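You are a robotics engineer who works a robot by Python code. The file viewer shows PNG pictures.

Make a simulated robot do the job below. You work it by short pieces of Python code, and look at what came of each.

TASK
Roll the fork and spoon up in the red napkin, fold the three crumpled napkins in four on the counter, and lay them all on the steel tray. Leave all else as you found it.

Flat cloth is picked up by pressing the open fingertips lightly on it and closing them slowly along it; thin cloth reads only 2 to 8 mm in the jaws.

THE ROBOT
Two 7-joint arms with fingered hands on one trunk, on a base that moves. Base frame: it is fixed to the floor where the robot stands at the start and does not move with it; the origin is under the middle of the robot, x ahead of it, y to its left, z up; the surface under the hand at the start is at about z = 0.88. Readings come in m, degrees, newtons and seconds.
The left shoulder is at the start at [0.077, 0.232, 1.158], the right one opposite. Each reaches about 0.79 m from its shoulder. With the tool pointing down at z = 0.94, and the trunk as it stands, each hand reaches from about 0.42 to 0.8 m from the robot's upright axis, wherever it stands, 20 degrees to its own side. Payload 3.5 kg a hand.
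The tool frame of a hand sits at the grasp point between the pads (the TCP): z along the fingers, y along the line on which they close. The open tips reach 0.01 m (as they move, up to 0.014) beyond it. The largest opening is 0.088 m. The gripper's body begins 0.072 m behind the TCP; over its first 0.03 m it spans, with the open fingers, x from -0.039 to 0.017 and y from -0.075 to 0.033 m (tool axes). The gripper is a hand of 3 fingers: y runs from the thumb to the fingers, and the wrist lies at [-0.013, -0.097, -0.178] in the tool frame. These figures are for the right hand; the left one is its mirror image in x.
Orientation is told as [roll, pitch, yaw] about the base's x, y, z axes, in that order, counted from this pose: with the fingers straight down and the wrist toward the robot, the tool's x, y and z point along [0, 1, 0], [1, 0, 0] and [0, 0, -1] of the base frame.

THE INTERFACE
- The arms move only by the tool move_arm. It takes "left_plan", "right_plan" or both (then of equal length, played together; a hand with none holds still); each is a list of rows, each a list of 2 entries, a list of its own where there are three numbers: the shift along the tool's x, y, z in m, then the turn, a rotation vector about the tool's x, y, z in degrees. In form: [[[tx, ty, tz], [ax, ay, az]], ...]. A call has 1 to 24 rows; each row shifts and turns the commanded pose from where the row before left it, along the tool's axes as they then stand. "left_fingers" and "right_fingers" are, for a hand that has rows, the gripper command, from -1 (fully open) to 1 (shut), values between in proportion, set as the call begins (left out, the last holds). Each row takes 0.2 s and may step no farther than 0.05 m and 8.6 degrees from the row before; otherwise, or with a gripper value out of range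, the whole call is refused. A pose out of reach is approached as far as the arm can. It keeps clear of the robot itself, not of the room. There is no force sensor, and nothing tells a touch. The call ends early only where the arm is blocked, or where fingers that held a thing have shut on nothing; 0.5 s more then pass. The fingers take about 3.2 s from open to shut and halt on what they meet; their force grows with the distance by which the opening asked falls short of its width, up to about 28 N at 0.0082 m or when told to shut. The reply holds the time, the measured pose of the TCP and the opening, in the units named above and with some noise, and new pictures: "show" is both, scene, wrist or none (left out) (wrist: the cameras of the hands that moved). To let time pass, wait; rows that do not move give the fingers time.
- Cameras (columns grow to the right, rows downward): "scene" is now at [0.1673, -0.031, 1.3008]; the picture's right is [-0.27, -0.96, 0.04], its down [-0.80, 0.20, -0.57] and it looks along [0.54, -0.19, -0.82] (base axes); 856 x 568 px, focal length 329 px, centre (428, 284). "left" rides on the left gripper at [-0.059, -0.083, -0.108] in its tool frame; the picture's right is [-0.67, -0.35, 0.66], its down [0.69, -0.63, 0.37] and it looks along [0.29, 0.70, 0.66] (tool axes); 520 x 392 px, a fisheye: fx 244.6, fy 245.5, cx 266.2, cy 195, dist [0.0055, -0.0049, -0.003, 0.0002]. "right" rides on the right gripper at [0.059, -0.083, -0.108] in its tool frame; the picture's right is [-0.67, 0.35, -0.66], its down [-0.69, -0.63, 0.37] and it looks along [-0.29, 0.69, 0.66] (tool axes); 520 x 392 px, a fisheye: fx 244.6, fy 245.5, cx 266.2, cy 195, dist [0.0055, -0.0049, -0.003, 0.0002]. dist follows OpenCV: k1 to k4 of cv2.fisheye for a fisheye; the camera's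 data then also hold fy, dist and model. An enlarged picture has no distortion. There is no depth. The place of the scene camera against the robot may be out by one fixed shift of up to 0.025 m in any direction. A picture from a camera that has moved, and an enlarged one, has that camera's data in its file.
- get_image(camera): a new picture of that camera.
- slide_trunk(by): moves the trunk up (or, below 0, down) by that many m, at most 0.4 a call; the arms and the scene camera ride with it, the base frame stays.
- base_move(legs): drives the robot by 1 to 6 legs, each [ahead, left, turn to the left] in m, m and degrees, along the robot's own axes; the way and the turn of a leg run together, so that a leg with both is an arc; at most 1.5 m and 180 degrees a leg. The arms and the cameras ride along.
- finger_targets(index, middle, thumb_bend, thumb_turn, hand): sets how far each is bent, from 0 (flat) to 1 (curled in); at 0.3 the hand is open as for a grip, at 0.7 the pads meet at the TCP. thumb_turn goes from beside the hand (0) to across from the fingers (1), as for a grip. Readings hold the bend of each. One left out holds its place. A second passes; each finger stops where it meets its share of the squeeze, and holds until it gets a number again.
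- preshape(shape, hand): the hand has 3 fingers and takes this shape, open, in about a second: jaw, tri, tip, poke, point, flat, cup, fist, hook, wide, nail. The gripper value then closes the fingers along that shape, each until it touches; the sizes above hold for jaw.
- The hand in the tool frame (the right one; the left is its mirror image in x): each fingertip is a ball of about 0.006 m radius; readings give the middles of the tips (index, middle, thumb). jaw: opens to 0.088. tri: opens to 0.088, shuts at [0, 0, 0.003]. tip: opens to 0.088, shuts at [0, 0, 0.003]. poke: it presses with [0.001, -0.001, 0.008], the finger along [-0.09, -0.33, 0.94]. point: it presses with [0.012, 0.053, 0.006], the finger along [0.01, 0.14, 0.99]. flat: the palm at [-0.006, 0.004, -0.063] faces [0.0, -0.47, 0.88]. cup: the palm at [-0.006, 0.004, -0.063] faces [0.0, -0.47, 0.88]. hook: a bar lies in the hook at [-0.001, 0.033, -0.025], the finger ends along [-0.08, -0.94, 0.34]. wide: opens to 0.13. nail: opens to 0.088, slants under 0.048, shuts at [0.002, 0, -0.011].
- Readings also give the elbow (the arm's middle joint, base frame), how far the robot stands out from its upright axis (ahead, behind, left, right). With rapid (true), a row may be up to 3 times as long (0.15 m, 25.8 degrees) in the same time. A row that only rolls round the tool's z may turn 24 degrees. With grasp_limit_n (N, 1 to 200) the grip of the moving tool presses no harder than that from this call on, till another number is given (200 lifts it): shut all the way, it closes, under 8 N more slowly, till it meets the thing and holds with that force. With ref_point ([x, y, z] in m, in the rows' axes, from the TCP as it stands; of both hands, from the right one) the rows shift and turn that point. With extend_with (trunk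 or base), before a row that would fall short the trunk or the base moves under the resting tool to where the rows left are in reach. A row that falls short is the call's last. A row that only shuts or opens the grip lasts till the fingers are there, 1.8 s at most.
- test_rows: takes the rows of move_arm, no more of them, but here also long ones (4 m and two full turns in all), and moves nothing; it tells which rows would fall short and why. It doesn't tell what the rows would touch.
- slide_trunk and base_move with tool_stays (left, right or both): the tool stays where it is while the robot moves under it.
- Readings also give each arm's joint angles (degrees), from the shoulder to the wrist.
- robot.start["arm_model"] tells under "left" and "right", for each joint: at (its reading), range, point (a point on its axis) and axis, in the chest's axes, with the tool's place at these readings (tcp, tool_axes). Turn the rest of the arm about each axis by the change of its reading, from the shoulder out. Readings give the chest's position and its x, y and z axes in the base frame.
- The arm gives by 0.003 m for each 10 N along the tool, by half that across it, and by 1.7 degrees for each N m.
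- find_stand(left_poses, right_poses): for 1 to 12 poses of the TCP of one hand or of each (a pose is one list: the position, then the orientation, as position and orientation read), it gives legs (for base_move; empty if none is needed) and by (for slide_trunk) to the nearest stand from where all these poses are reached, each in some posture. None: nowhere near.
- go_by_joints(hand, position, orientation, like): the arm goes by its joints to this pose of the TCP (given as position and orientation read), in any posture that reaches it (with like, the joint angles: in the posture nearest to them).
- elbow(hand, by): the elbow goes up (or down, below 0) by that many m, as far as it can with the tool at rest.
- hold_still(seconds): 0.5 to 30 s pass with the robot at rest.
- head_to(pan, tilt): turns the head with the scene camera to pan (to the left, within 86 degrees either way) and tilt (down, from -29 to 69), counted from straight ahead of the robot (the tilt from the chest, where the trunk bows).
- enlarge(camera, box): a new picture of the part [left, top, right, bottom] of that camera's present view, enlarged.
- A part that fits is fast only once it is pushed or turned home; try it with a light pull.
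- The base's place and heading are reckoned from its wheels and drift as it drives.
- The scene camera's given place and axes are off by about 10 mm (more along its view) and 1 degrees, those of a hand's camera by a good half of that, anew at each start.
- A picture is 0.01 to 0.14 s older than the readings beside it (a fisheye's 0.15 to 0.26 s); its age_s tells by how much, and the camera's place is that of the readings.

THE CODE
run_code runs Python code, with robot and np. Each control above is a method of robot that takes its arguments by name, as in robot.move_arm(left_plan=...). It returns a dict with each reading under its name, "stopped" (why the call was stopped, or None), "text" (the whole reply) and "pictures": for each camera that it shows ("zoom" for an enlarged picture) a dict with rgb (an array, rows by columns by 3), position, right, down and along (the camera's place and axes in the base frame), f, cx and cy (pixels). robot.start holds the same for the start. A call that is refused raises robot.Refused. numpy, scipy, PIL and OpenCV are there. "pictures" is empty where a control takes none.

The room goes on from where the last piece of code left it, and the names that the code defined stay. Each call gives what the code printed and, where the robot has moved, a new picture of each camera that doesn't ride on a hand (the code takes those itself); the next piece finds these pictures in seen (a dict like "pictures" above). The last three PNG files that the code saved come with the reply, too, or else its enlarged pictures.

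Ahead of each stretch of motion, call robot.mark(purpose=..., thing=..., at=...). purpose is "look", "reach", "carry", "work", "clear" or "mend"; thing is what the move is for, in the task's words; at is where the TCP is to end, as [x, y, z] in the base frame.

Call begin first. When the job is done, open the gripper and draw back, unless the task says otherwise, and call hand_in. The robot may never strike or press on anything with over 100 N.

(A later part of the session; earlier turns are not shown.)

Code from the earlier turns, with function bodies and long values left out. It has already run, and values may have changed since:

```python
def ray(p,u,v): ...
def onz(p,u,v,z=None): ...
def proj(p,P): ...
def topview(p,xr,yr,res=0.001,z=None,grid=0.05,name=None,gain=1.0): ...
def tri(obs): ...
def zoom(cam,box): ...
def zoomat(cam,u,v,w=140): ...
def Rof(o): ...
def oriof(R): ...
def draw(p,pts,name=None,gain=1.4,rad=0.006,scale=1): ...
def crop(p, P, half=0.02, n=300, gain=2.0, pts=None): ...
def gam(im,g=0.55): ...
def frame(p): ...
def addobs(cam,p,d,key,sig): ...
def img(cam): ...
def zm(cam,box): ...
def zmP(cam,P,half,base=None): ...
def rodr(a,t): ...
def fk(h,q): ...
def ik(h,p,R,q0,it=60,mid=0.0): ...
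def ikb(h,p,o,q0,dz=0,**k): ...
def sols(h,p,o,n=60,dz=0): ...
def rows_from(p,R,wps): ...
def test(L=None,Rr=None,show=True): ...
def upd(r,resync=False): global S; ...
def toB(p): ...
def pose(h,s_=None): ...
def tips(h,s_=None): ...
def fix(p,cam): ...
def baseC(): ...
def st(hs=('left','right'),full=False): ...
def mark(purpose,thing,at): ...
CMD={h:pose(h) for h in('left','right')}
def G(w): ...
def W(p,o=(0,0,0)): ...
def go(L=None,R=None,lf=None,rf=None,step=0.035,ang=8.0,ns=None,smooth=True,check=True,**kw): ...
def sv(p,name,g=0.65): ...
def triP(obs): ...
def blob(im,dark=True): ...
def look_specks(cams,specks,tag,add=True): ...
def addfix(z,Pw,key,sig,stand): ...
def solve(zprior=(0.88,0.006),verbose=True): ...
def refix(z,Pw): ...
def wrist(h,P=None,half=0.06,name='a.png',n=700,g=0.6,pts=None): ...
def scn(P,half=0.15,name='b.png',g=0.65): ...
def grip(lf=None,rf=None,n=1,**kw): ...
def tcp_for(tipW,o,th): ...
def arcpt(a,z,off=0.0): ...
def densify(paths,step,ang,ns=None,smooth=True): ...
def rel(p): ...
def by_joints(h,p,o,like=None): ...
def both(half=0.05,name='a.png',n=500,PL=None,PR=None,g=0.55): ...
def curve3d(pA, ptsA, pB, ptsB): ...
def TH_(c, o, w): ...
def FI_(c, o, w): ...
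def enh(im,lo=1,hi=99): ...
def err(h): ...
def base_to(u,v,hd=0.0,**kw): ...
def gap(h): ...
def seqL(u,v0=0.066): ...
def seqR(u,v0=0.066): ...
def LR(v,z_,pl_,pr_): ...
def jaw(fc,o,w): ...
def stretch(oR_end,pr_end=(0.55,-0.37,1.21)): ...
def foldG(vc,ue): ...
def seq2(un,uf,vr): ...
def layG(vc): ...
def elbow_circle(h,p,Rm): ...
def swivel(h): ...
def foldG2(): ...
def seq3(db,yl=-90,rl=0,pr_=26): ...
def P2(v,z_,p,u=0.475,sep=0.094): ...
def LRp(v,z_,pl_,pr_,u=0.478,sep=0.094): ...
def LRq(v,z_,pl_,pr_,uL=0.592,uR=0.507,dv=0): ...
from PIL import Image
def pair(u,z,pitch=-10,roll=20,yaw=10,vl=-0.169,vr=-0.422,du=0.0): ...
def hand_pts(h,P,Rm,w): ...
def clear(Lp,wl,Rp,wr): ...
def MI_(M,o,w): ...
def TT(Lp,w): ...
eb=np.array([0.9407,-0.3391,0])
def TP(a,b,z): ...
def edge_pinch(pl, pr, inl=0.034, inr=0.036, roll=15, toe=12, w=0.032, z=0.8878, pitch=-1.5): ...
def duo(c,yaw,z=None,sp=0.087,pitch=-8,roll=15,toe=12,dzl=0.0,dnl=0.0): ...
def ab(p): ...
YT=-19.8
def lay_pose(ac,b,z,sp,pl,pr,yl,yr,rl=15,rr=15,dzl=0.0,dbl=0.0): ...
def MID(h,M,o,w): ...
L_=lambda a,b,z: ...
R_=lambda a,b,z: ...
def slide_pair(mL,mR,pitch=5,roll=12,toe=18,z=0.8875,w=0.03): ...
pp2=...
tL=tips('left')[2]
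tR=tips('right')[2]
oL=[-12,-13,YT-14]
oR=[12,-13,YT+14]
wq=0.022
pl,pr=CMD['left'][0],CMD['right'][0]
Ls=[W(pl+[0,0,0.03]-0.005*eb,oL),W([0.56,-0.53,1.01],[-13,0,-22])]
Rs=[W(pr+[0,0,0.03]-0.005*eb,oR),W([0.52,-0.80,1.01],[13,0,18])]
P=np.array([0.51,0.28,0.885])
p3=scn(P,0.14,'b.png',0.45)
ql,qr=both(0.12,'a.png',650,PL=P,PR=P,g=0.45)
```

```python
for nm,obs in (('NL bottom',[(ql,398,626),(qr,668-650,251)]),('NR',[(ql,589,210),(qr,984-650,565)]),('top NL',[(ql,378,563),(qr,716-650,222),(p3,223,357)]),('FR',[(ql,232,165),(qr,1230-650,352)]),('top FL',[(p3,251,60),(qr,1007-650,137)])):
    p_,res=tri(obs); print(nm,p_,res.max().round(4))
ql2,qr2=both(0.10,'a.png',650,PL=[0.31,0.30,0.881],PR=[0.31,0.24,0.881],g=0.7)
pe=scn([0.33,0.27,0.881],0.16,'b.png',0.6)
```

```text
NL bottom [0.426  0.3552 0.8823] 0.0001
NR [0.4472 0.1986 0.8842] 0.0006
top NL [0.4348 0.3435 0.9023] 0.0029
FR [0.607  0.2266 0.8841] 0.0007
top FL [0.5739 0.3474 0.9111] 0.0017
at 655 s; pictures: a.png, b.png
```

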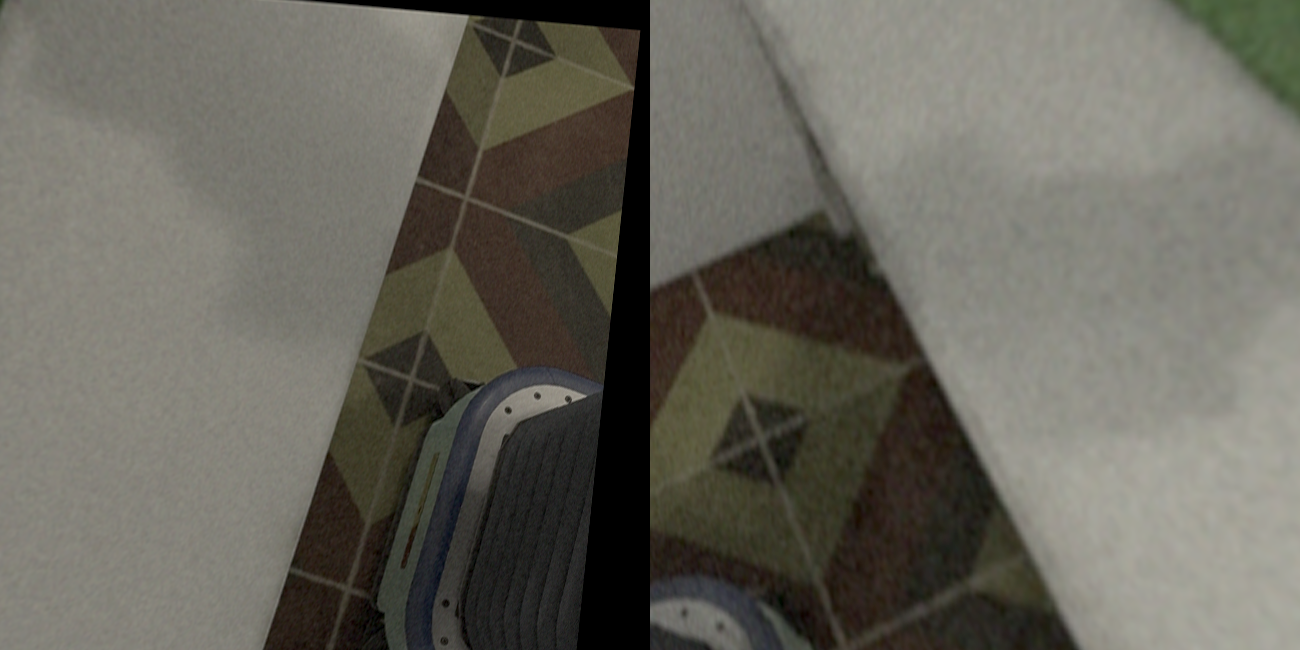

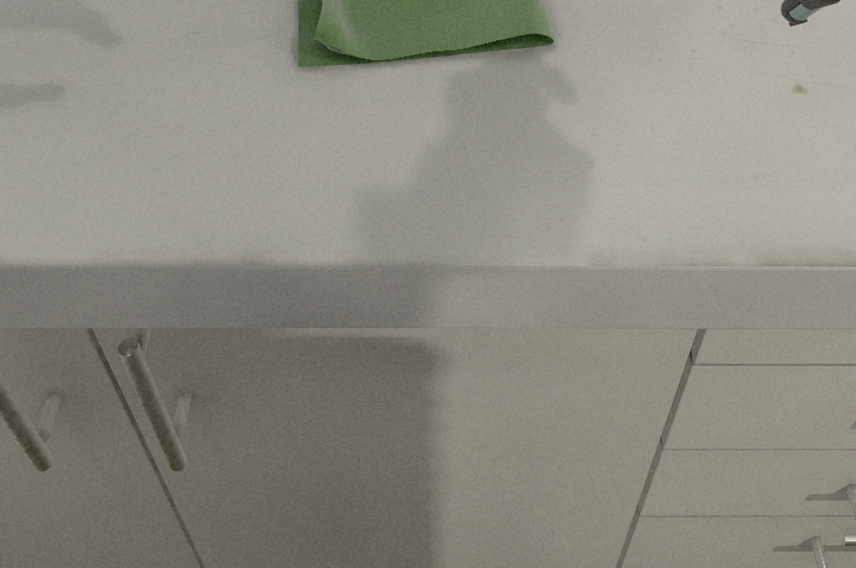

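```python
EL=[onz(ql2,x,y,0.881) for x,y in ((468,18),(385,272),(265,645))]; ER=[onz(qr2,x-650,y,0.881) for x,y in ((885,280),(975,450),(1078,645))]
print(EL,ER,[onz(pe,x,y,0.881) for x,y in ((100,265),(428,266),(800,268))])
ue=np.mean([p_[0] for p_ in EL+ER]); print(ue)
e_=np.array([0.134,-0.991]); n2=np.array([0.991,0.134])
gL=np.array([0.426,0.3552])+0.027*e_+0.034*n2; gR=np.array([0.4472,0.1986])-0.016*e_+0.033*n2
dd=np.linalg.norm(gL-gR); print(gL,gR,dd)
vc=0.268
mL=np.array([ue+0.0075,vc+dd/2]); mR=np.array([ue+0.008,vc-dd/2])
wq=0.033
hov=slide_pair(gL,gR,z=0.925,w=wq,toe=14); dn=slide_pair(gL,gR,w=wq,toe=14)
mid=slide_pair((gL+mL)/2,(gR+mR)/2,w=wq,toe=14); e0=slide_pair(mL,mR,w=wq,toe=14)
e1=slide_pair(mL,mR,pitch=-32,z=0.888,toe=10,w=wq)
allp=[hov,dn,mid,e0,e1]
print([clear(a,wq,b,wq) for a,b in allp])
test([a for a,b in allp],[b for a,b in allp])
```

```text
[array([0.2984, 0.1755, 0.881 ]), array([0.2976, 0.2765, 0.881 ]), array([0.2962, 0.3926, 0.881 ])] [array([0.2915, 0.2682, 0.881 ]), array([0.2927, 0.2036, 0.881 ]), array([0.2938, 0.1435, 0.881 ])] [array([0.3001, 0.4347, 0.881 ]), array([0.3016, 0.2701, 0.881 ]), array([0.3029, 0.0821, 0.881 ])]
0.2950197177585789
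[0.4633 0.333 ] [0.4778 0.2189] 0.11503181494699632
[(np.float64(0.0286), 18, 18), (np.float64(0.0286), 18, 18), (np.float64(0.0284), 18, 18), (np.float64(0.0286), 18, 18), (np.float64(0.0358), 18, 18)]
ok
at 655 s; pictures: scene
```

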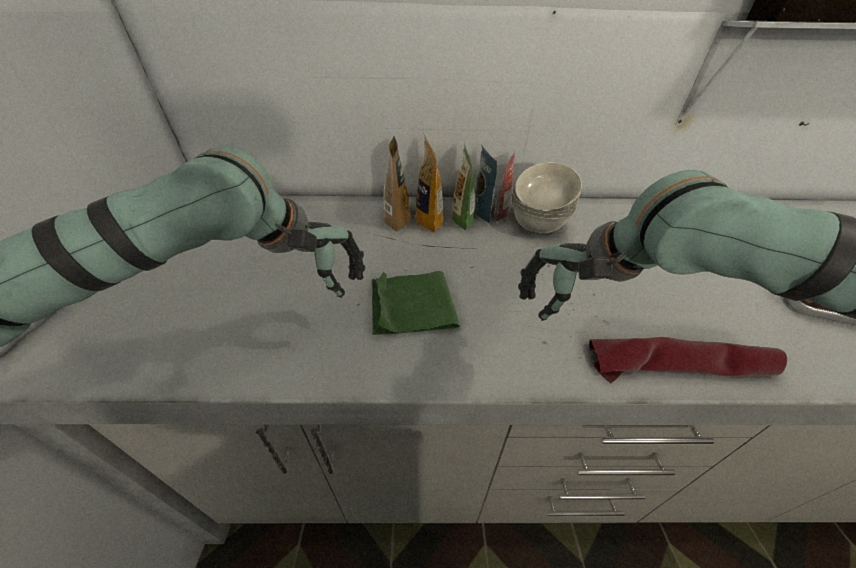

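```python
ue=0.298
mL=np.array([ue+0.0075,vc+dd/2]); mR=np.array([ue+0.008,vc-dd/2])
mid=slide_pair((gL+mL)/2,(gR+mR)/2,w=wq,toe=14); e0=slide_pair(mL,mR,w=wq,toe=14)
mark('reach','green folded napkin',dn[1][0])
go(L=[hov[0],dn[0]],R=[hov[1],dn[1]],lf=G(wq),rf=G(wq),ns=[5,3])
print(tips('left'),tips('right'),err('left'),err('right'))
mark('carry','green folded napkin',e0[1][0])
go(L=[mid[0],e0[0]],R=[mid[1],e0[1]],ns=[4,4])
st(['left','right'],True); print(tips('left'),tips('right'))
P=np.array([0.30,vc,0.885])
p3=scn(P,0.12,'b.png',0.5)
ql,qr=both(0.06,'a.png',650,PL=[0.29,vc+0.04,0.885],PR=[0.29,vc-0.04,0.885],g=0.45)
```

```text
[[0.4601 0.3172 0.8916]
 [0.4623 0.331  0.8888]
 [0.4172 0.3287 0.8961]] [[0.474  0.2301 0.8925]
 [0.4764 0.2169 0.889 ]
 [0.4328 0.2091 0.8942]] [-0.0007 -0.002   0.0011] [ 0.0004 -0.0013  0.0012]
left [0.282  0.3211 0.896 ] [-12.1   4.7 -13.7] w 0.0322 err [-0.2 -1.8  1.3] bend [0.55, 0.55, 0.54, 1.0] q [65.9, 55.1, -62.5, 129.5, 72.2, -87.8, 105.4] el [0.16 0.67 1.07]
right [0.2832 0.2114 0.8962] [12.2  4.8 14.2] w 0.0324 err [ 0.4 -1.5  1.5] bend [0.55, 0.55, 0.55, 1.0] q [74.6, 51.0, -70.8, 126.4, 71.5, -85.0, 110.0] el [ 0.18 -0.14  1.09]
t 659.0 base (array([-0.148 ,  0.2494]), -0.5) chestz 1.1383
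[[0.3012 0.3104 0.8918]
 [0.3049 0.3238 0.889 ]
 [0.2599 0.3269 0.8963]] [[0.3038 0.2219 0.8928]
 [0.3053 0.2088 0.8897]
 [0.2603 0.2061 0.8945]]
at 659 s; pictures: scene, b.png, a.png
```

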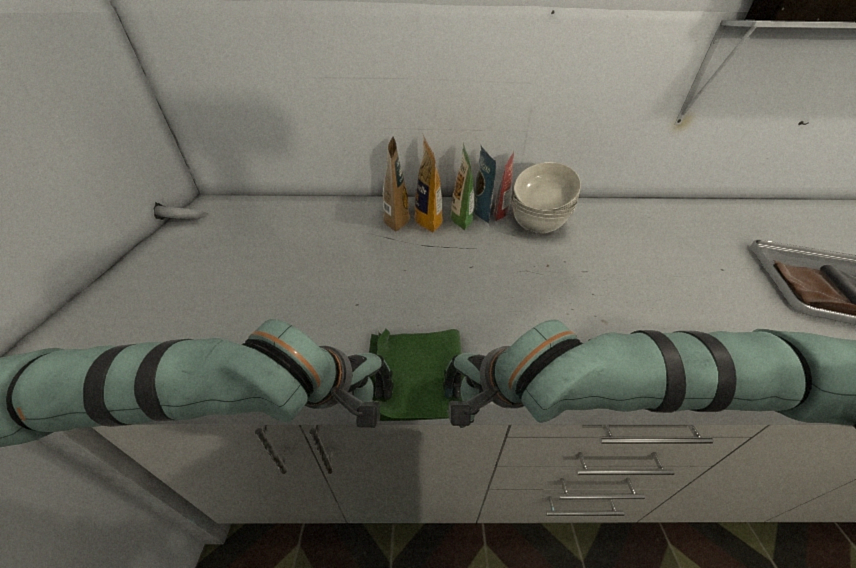

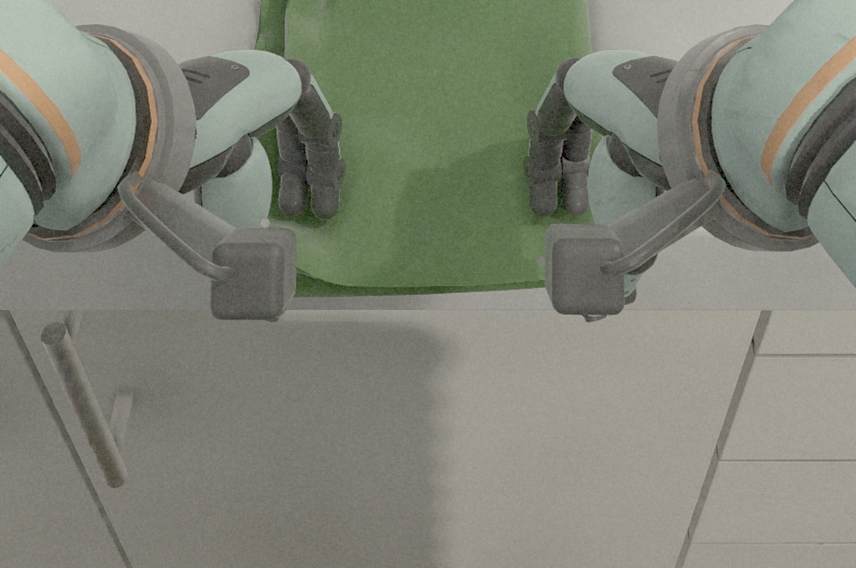

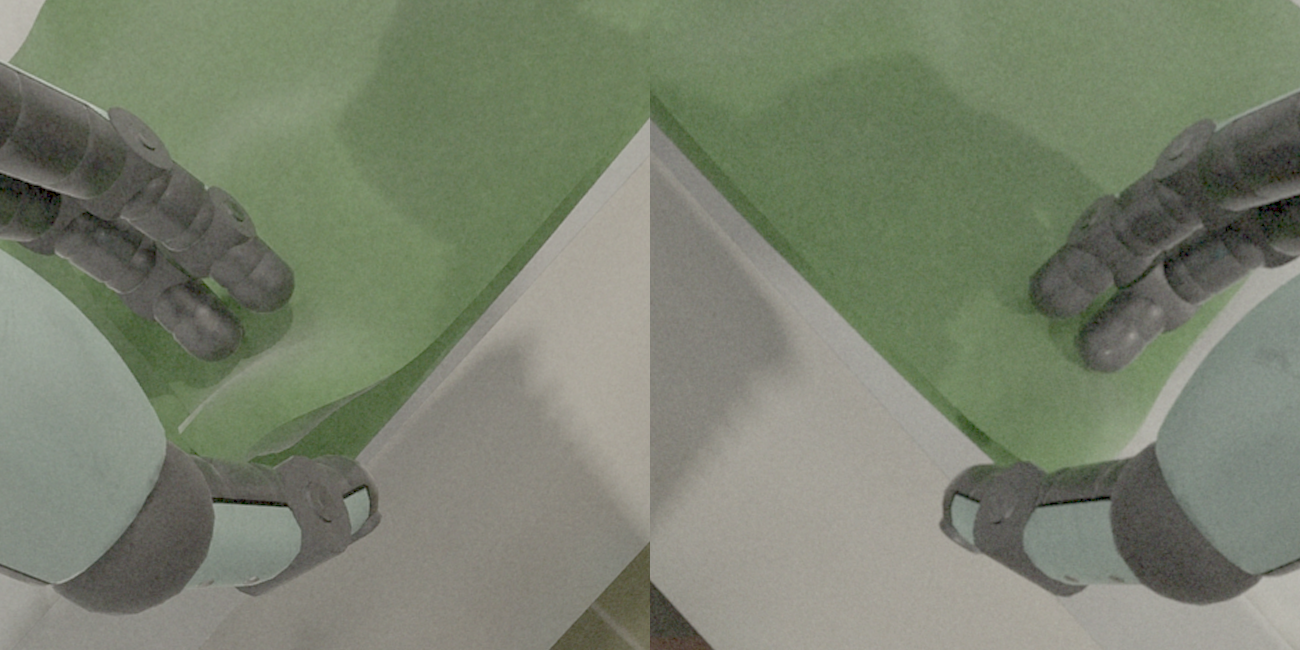

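```python
print([onz(ql,x,y,0.881) for x,y in ((360,452),(480,320),(640,130))],[onz(qr,x-650,y,0.881) for x,y in ((985,460),(850,325),(660,130))])
w2=0.042
eA=slide_pair(mL,mR,pitch=-2,z=0.888,toe=13,w=w2)
e1=slide_pair(mL,mR,pitch=-32,z=0.888,toe=10,w=w2)
e2=slide_pair(mL+[-0.001,0],mR+[-0.001,0],pitch=-18,z=0.8885,toe=10,w=0.004)
print([clear(a,w_,b,w_) for (a,b),w_ in zip((eA,e1,e2),(w2,w2,0.004))])
mark('reach','green folded napkin',e2[1][0])
go(L=[eA[0],e1[0]],R=[eA[1],e1[1]],lf=G(w2),rf=G(w2),ns=[2,4],smooth=False)
print(tips('left'),tips('right'))
ql,qr=both(0.05,'c.png',600,g=0.45)
```

```text
[array([0.2692, 0.32  , 0.881 ]), array([0.2695, 0.2888, 0.881 ]), array([0.2718, 0.2455, 0.881 ])] [array([0.275 , 0.2087, 0.881 ]), array([0.2727, 0.2428, 0.881 ]), array([0.2701, 0.2902, 0.881 ])]
[(np.float64(0.0342), 18, 18), (np.float64(0.0372), 18, 18), (np.float64(0.025), 18, 18)]
[[0.3011 0.3115 0.8902]
 [0.3053 0.3249 0.8889]
 [0.256  0.3253 0.8624]] [[0.3009 0.2216 0.8908]
 [0.3056 0.2078 0.8886]
 [0.2578 0.2088 0.8612]]
at 662 s; pictures: scene, c.png
```

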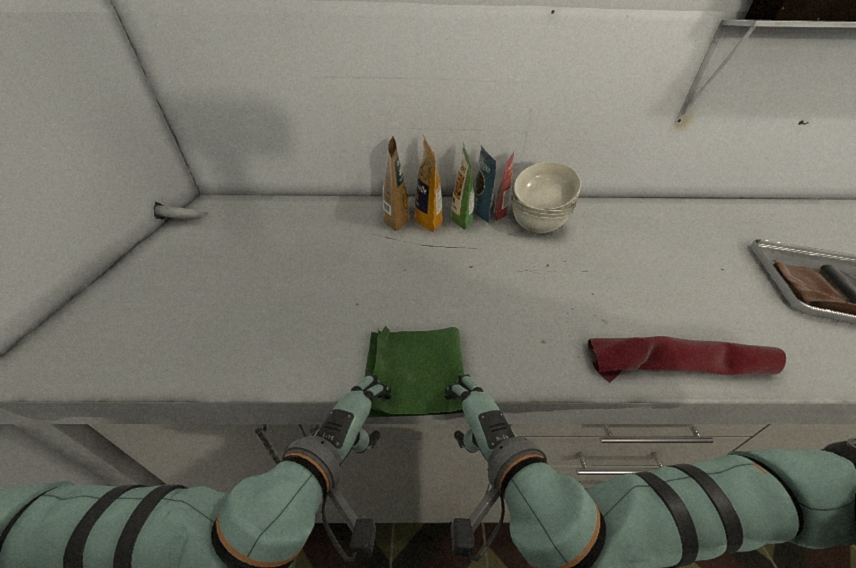

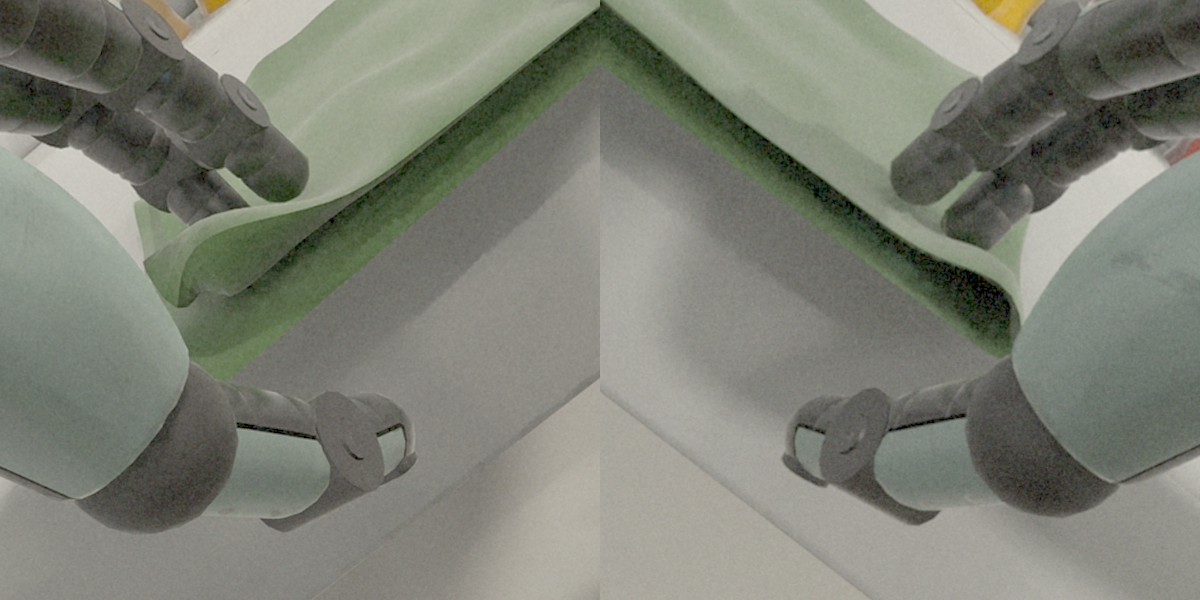

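```python
print(pose('left'),pose('right'))
print(e2)
print(tips('left'),tips('right'))
```

```text
(array([0.2785, 0.3211, 0.8788]), array([[ 0.2736,  0.8372,  0.4735],
       [ 0.9463, -0.1461, -0.2885],
       [-0.1723,  0.527 , -0.8322]])) (array([0.2796, 0.2123, 0.8783]), array([[-0.2787,  0.8345,  0.4753],
       [ 0.9436,  0.1456,  0.2975],
       [ 0.179 ,  0.5314, -0.828 ]]))
((array([0.294 , 0.3191, 0.8911]), array([[ 0.229 ,  0.9373,  0.2627],
       [ 0.9531, -0.1611, -0.2561],
       [-0.1977,  0.309 , -0.9303]])), (array([0.2945, 0.2168, 0.8911]), array([[-0.2373,  0.9359,  0.2604],
       [ 0.9511,  0.1692,  0.2584],
       [ 0.1977,  0.309 , -0.9303]])))
[[0.3011 0.3115 0.8902]
 [0.3053 0.3249 0.8889]
 [0.256  0.3253 0.8624]] [[0.3009 0.2216 0.8908]
 [0.3056 0.2078 0.8886]
 [0.2578 0.2088 0.8612]]
at 662 s; pictures: none, as the robot has not moved
```

```python
mark('reach','green napkin',e2[1][0])
go(L=[e2[0]],R=[e2[1]],lf=1,rf=1,ns=[8],smooth=False,grasp_limit_n=10); grip(lf=1,rf=1)
st(full=True); print(gap('left'),gap('right'))
both(0.06,'a.png',500);scn([0.36,0.27,0.89],0.17,'b.png');
```

```text
left [0.2938 0.3174 0.8931] [-11.9 -18.1  -9.9] w 0.0 err [-0.3 -1.7  2. ] bend [0.7, 0.71, 0.7, 1.0] q [53.2, 52.2, -63.3, 136.6, 35.8, -90.5, 113.2] el [0.13 0.68 1.01]
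right [0.2953 0.216  0.8915] [ 12.2 -18.1  10. ] w 0.0 err [ 0.8 -0.8  0.4] bend [0.68, 0.66, 0.7, 1.0] q [64.1, 48.2, -73.7, 133.3, 36.6, -92.6, 122.5] el [ 0.16 -0.15  1.04]
t 664.7 base (array([-0.148 ,  0.2494]), -0.5) chestz 1.1381
[12.1 13.5] [ 9.9 17.9]
at 665 s; pictures: scene, a.png, b.png
```

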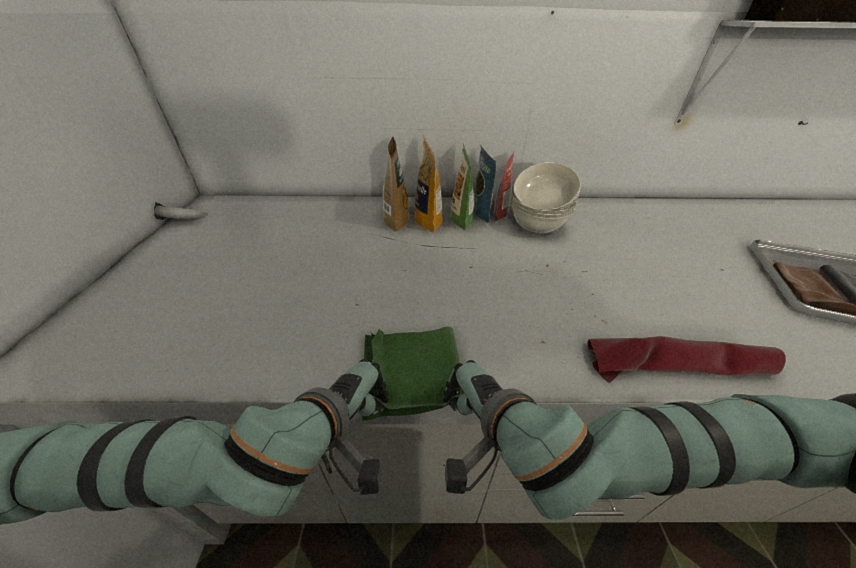

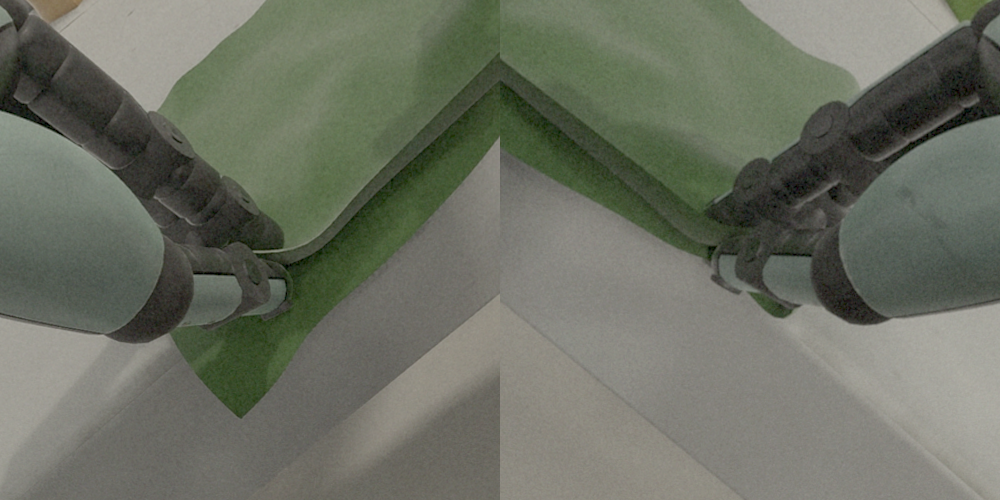

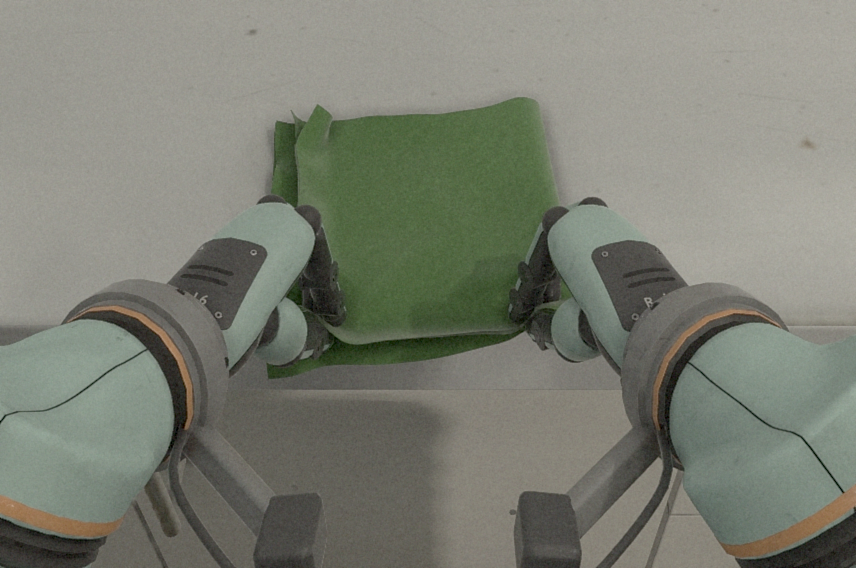

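```python
ql,qr=both(0.035,'a.png',650)
z=scn([0.30,0.27,0.885],0.09,'b.png')
ql2,qr2=both(0.11,'c.png',650)
print(tips('left'),tips('right'))
```

```text
[[0.2962 0.3144 0.8909]
 [0.2996 0.3249 0.889 ]
 [0.2872 0.3207 0.8858]] [[0.297  0.2256 0.8907]
 [0.3085 0.2093 0.8902]
 [0.2927 0.2172 0.8877]]
at 665 s; pictures: a.png, b.png, c.png
```

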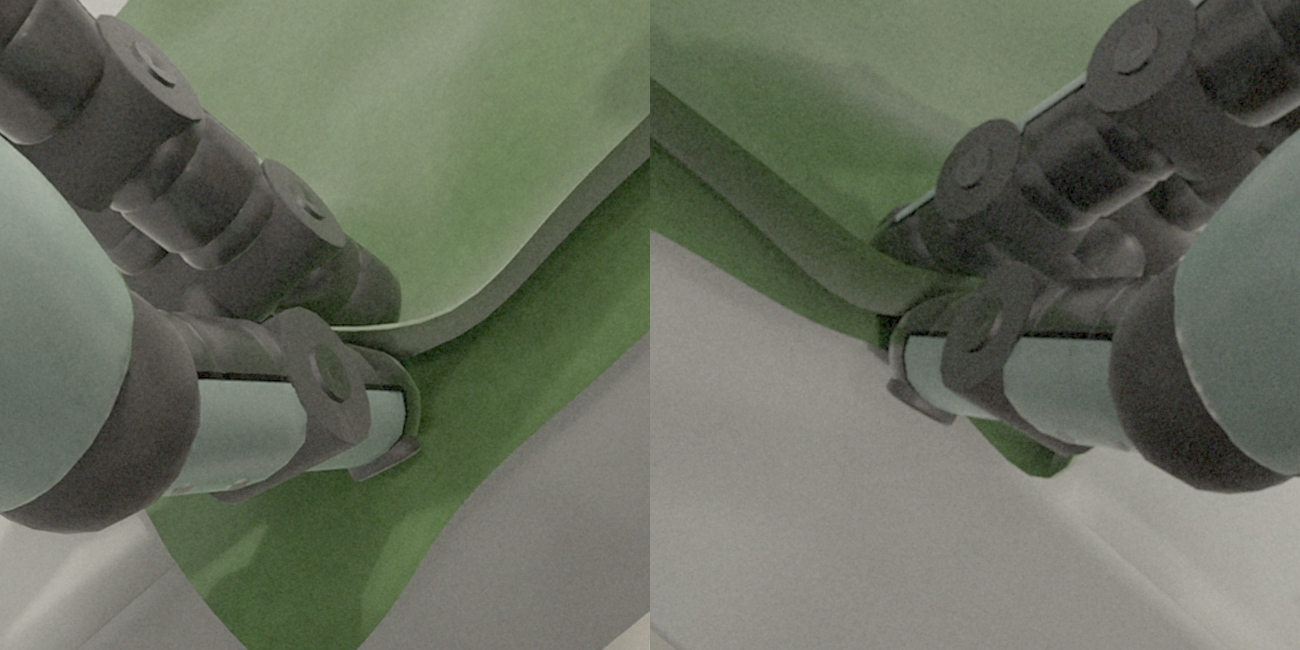

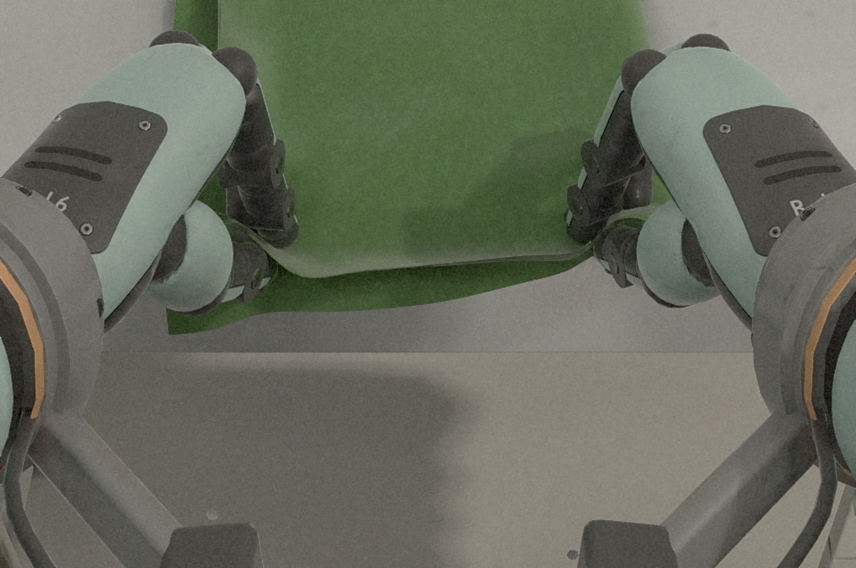

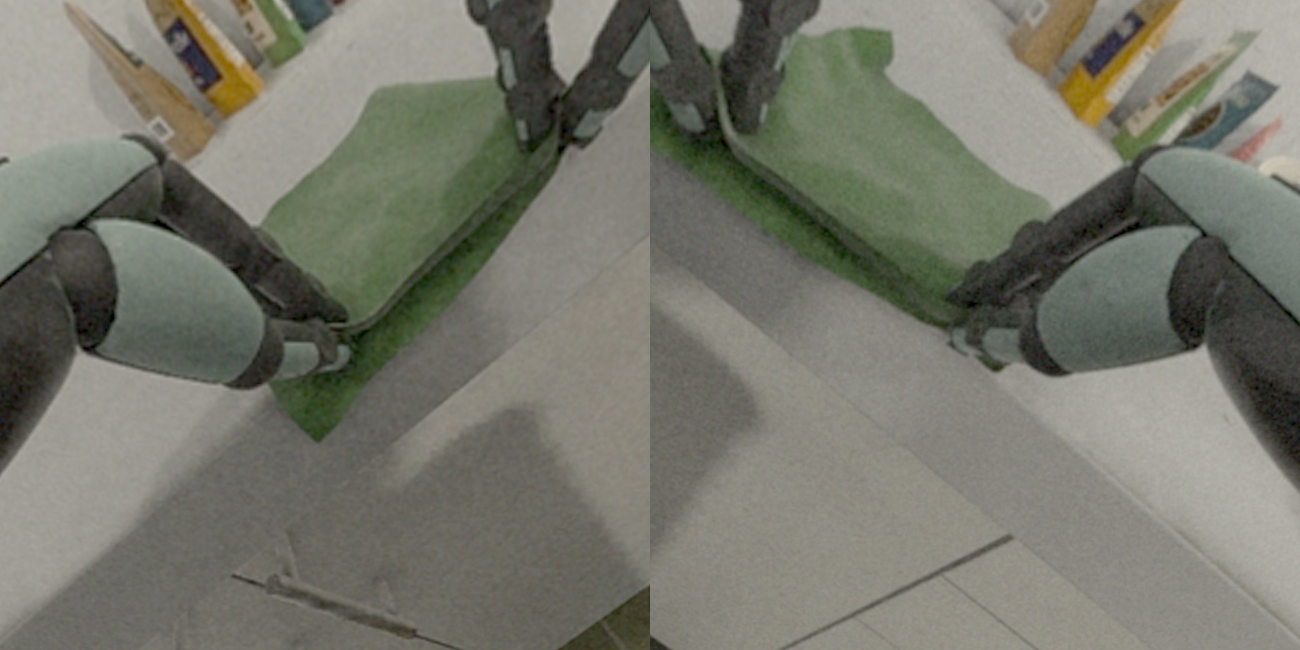

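```python
print(tri([(z,168,335),(ql2,320,441)]))
# counter edge
print(onz(z,100,225,0.881),onz(z,800,226,0.881))
```

```text
(array([0.2825, 0.3474, 0.8634]), array([0.0003, 0.0003]))
[0.3076 0.3694 0.881 ] [0.3097 0.1589 0.881 ]
at 665 s; pictures: none, as the robot has not moved
```

```python
print(curve3d(z,[(200,329),(240,316),(280,312),(350,311),(420,303),(480,289)],ql2,[(320,441),(345,412),(360,385),(400,345),(440,310),(480,268),(510,225),(545,178)]))
o1=[-12,-36,-8]
A=TH_([0.254,0.326,0.857],o1,0.06)
B=TH_([0.262,0.325,0.853],o1,0.06)
C=TH_([0.287,0.323,0.854],o1,0.06)
for P in (A,B,C):
    print(P[0], P[0]+P[1]@np.array([0.009,0.036,0.003]), P[0]+P[1]@np.array([-0.005,0.036,0.003]), clear(P,0.06,CMD['right'],0))
print(test([A,B,C],None))
```

```text
[[0.2846 0.338  0.8634 0.    ]
 [0.2878 0.3264 0.8653 0.    ]
 [0.2877 0.3143 0.868  0.    ]
 [0.287  0.2934 0.8703 0.    ]
 [0.2904 0.2729 0.8691 0.    ]
 [0.2949 0.2552 0.8693 0.    ]]
[0.2817 0.3226 0.8803] [0.3144 0.3263 0.8975] [0.3108 0.313  0.8999] (np.float64(0.0514), 18, 18)
[0.2897 0.3216 0.8763] [0.3224 0.3253 0.8935] [0.3188 0.312  0.8959] (np.float64(0.0504), 18, 18)
[0.3147 0.3196 0.8773] [0.3474 0.3233 0.8945] [0.3438 0.31   0.8969] (np.float64(0.0447), 18, 18)
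ok
True
at 665 s; pictures: scene
```

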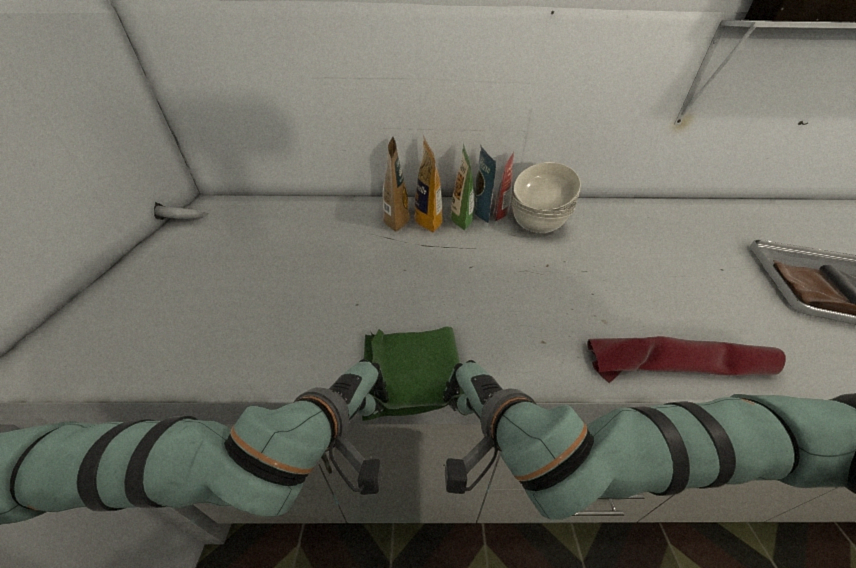

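```python
o1=[-12,-41,-6]; w1=0.054
A=TH_([0.256,0.326,0.859],o1,w1)
B=TH_([0.266,0.325,0.852],o1,w1)
C=TH_([0.289,0.324,0.852],o1,w1)
for P in (A,B,C):
    print(P[0], P[0]+P[1]@np.array([0.009,w1/2+0.006,0.003]), P[0]+P[1]@np.array([-0.005,w1/2+0.006,0.003]), clear(P,w1,CMD['right'],0))
mark('mend','green napkin',C[0])
go(L=[A,B,C],lf=G(w1),ns=[10,2,3],smooth=False)
st(full=True); print(tips('left'))
q,_=wrist('left',[0.29,0.324,0.868],0.05,'a.png');z=scn([0.30,0.27,0.885],0.09,'b.png');q2,_=wrist('right',[0.29,0.324,0.868],0.05,'c.png')
```

```text
[0.2794 0.3241 0.8826] [0.3081 0.3293 0.9006] [0.3048 0.3158 0.9028] (np.float64(0.0571), 18, 18)
[0.2894 0.3231 0.8756] [0.3181 0.3283 0.8936] [0.3148 0.3148 0.8958] (np.float64(0.0577), 18, 18)
[0.3124 0.3221 0.8756] [0.3411 0.3273 0.8936] [0.3378 0.3138 0.8958] (np.float64(0.053), 18, 18)
left [0.3131 0.3215 0.8761] [-11.8 -41.1  -6.4] w 0.0556 err [ 0.7 -0.5  0.5] bend [0.45, 0.45, 0.45, 0.99] q [44.0, 49.1, -72.2, 130.5, -7.7, -85.1, 121.3] el [0.1  0.67 0.97]
right [0.2954 0.2159 0.8917] [ 12.1 -18.1  10.1] w 0.0 err [ 0.9 -0.9  0.6] bend [0.72, 0.65, 0.7, 1.0] q [64.1, 48.3, -73.7, 133.3, 36.6, -92.5, 122.5] el [ 0.16 -0.15  1.04]
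t 668.2 base (array([-0.148 ,  0.2494]), -0.5) chestz 1.1385
[[0.3387 0.3125 0.8958]
 [0.342  0.3269 0.895 ]
 [0.2897 0.3239 0.851 ]]
at 668 s; pictures: scene, a.png, b.png, c.png
```

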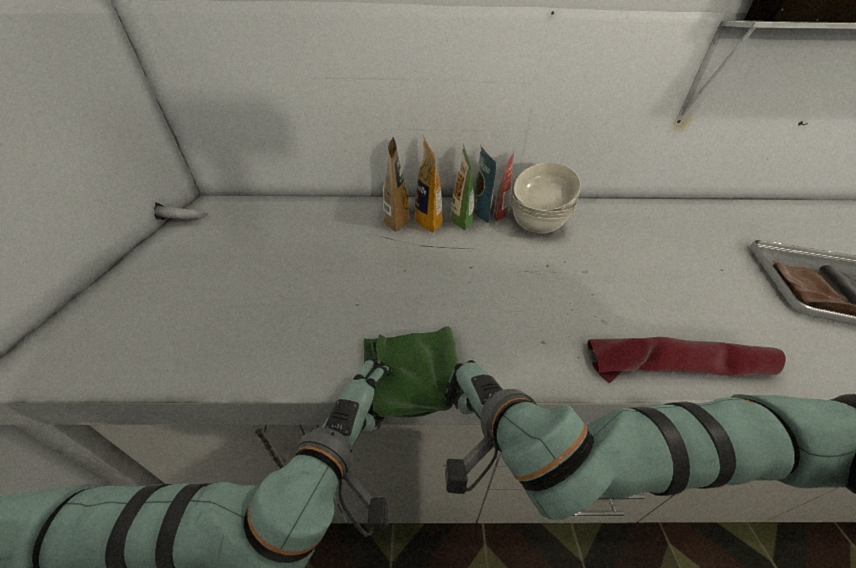

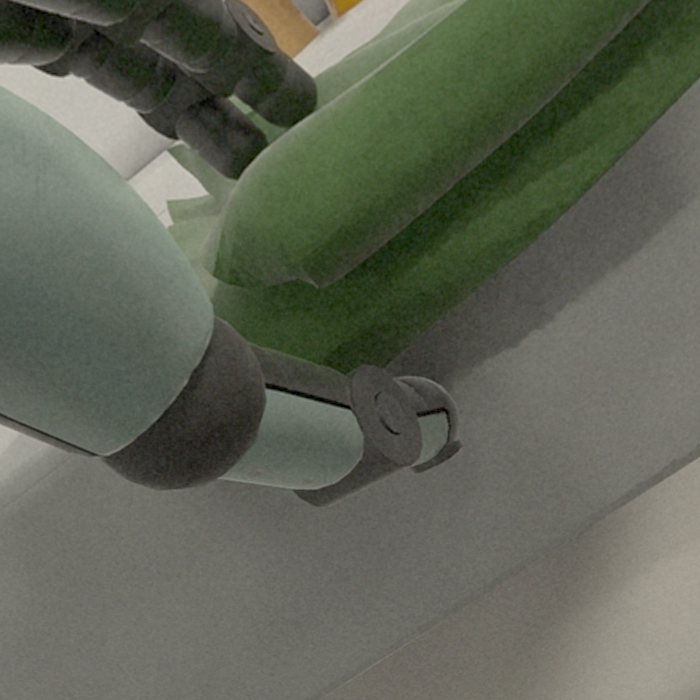

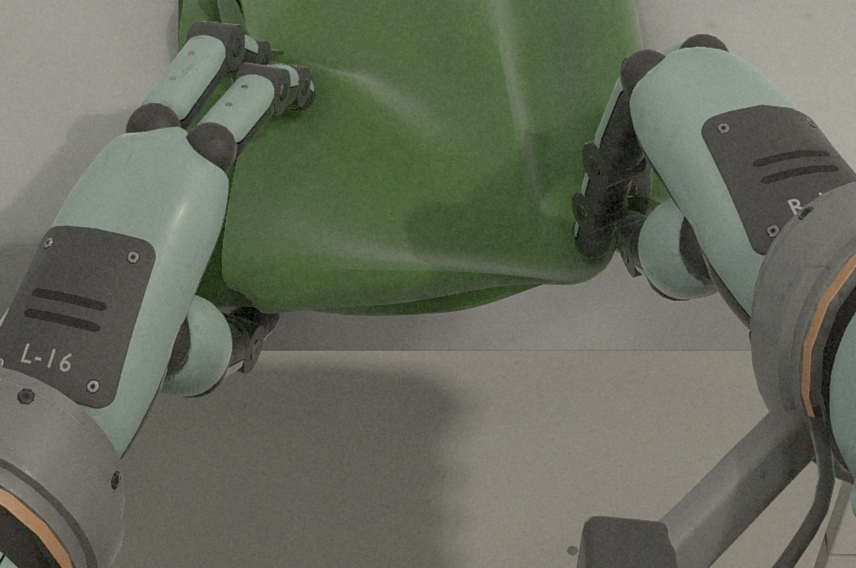

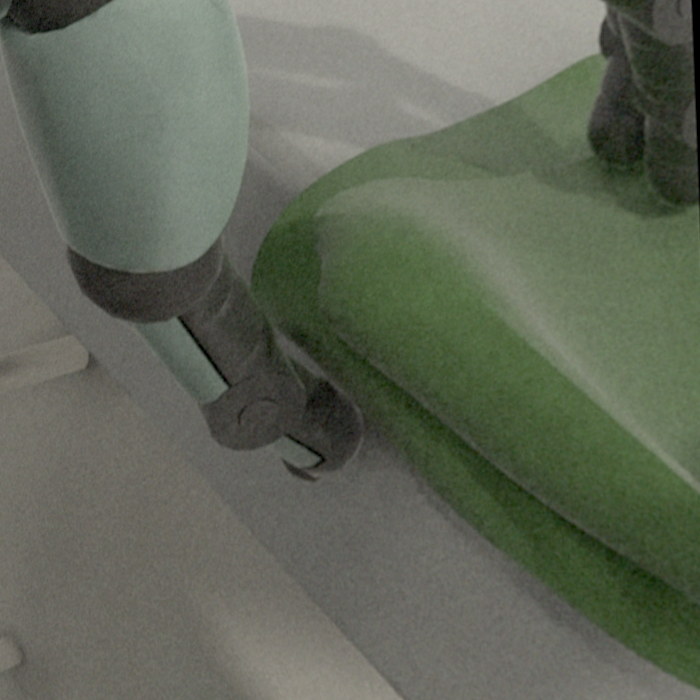

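```python
hemR=[(255,290),(290,335),(345,385),(400,455),(480,545),(560,610),(690,685)]
hemL=[(385,368),(450,312),(520,255),(600,172),(690,62)]
print(curve3d(q,hemL,q2,hemR))
print(curve3d(q2,hemR,z,[(200,295),(260,312),(330,315),(420,315),(480,303),(545,283)]))
print(proj(q,tips('left')),proj(q2,tips('left')))
E=np.array([[0.303,v,zz] for v in np.linspace(0.25,0.39,15) for zz in (0.881,0.865)])
wrist('right',[0.29,0.324,0.868],0.05,'c.png',pts=E);wrist('left',[0.29,0.324,0.868],0.05,'a.png',pts=E);
```

```text
[[0.2895 0.3216 0.8628 0.    ]
 [0.2846 0.309  0.8659 0.    ]
 [0.2813 0.2973 0.868  0.    ]
 [0.2759 0.2844 0.8727 0.    ]
 [0.2717 0.2712 0.8784 0.    ]]
[[0.2903 0.3412 0.8664 0.0062]
 [0.2999 0.3426 0.8532 0.0016]
 [0.2918 0.324  0.8607 0.    ]
 [0.2922 0.3107 0.8581 0.    ]
 [0.2934 0.2937 0.8555 0.    ]
 [0.2915 0.2783 0.8593 0.    ]
 [0.2908 0.2594 0.8664 0.    ]]
[[293.3329 100.9313]
 [236.2336 150.6045]
 [419.4128 432.9925]] [[683.9748 179.6489]
 [624.2958 130.3886]
 [316.6058 436.1712]]
at 668 s; pictures: c.png, a.png
```

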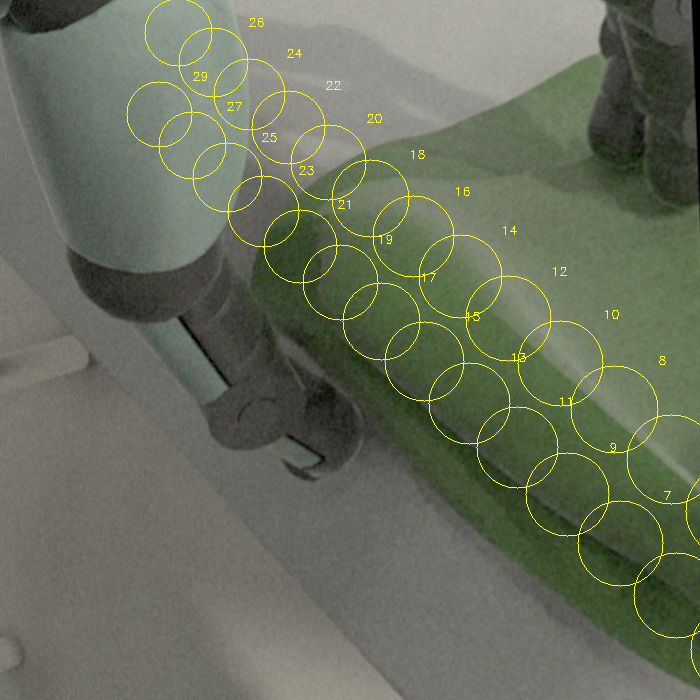

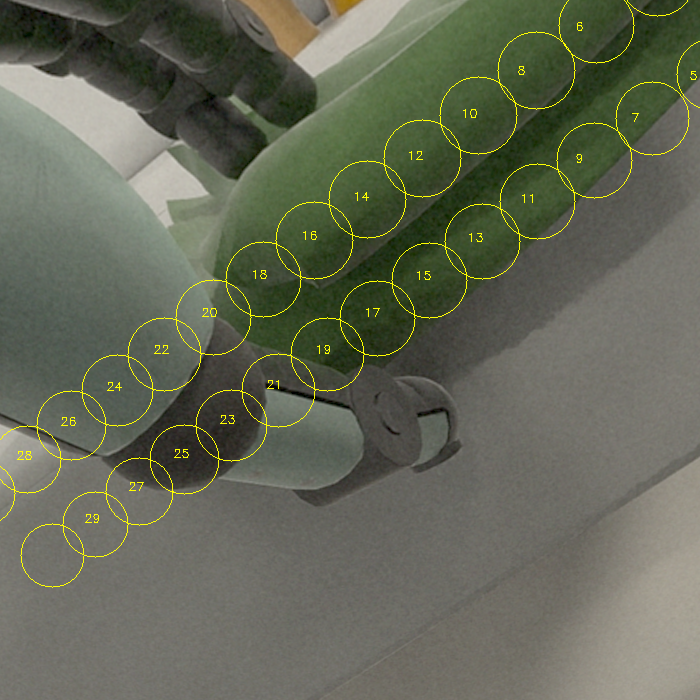

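```python
print(curve3d(q,[(400,640),(520,565),(690,462)],z,[(0,350),(260,350),(840,351)]))
print(curve3d(q2,[(10,262),(200,480),(395,695)],z,[(-300,350),(260,350),(840,351)]))
print(curve3d(q,[(10,500),(80,455)],z,[(-300,224),(100,225),(800,226)]))
print(q['position'],q2['position'],z['position'])
```

```text
[[0.3051 0.3557 0.8098 0.0002]
 [0.3057 0.3287 0.8091 0.0002]
 [0.3068 0.2936 0.8074 0.0004]]
[[0.311  0.437  0.7965 0.    ]
 [0.3147 0.3662 0.791  0.0002]
 [0.3138 0.3048 0.7934 0.    ]]
[[0.3108 0.3931 0.8753 0.0002]
 [0.3116 0.3776 0.8739 0.    ]]
[0.1752 0.3002 0.9093] [0.1667 0.2339 0.9796] [0.042  0.2553 1.3253]
at 668 s; pictures: none, as the robot has not moved
```

```python
D_=TH_([0.294,0.323,0.8505],o1,w1)
E_=TH_([0.2935,0.322,0.873],[-12,-39,-7],0.026)
go(L=[D_],ns=[1],smooth=False)
go(L=[E_],lf=G(0.026),ns=[6],smooth=False)
st(['left'],full=True); print(tips('left'))
q,a=wrist('left',[0.29,0.324,0.875],0.045,None,600);q2,b=wrist('right',[0.29,0.324,0.875],0.045,None,600);Image.fromarray(np.hstack([a,b])).save('a.png');z=scn([0.30,0.27,0.885],0.09,'b.png')
```

```text
STOPPED: stopped in row 6 (left hand): the held thing left the tool; the commanded pose is now the measured one
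time_s: 670.3
left_position: [0.3544, 0.2663, 0.8868]
left_orientation: [-12.1, -39.0, -16.1]
left_grip_width: 0.0304
left_shape: jaw
left_bend: [0.57, 0.57, 0.57, 1.0]
left_fingertips: [[-0.0055, 0.0203, 0.0032], [0.0086, 0.019, 0.003], [-0.0009, -0.0206, 0.0028]]
left_joint angles: [45.2, 49.9, -71.2, 133.4, -2.4, -86.8, 119.9]
left_elbow: [0.21, 0.651, 0.976]
right_position: [0.3264, 0.1653, 0.8918]
right_orientation: [12.1, -18.1, 0.8]
right_grip_width: 0.0
right_shape: jaw
right_bend: [0.72, 0.65, 0.7, 1.0]
right_fingertips: [[0.0064, -0.001, 0.0019], [-0.0079, 0.012, 0.0034], [-0.0049, -
left [0.3067 0.3201 0.8868] [-12.1 -39.   -6.8] w 0.0304 err [0. 0. 0.] bend [0.57, 0.57, 0.57, 1.0] q [45.2, 49.9, -71.2, 133.4, -2.4, -86.8, 119.9] el [0.1  0.68 0.98]
t 670.3 base (array([-0.148 ,  0.2494]), -0.5) chestz 1.1384
[[0.3229 0.3121 0.898 ]
 [0.3252 0.3257 0.8951]
 [0.2922 0.3203 0.8719]]
at 670 s; pictures: scene, a.png, b.png
```

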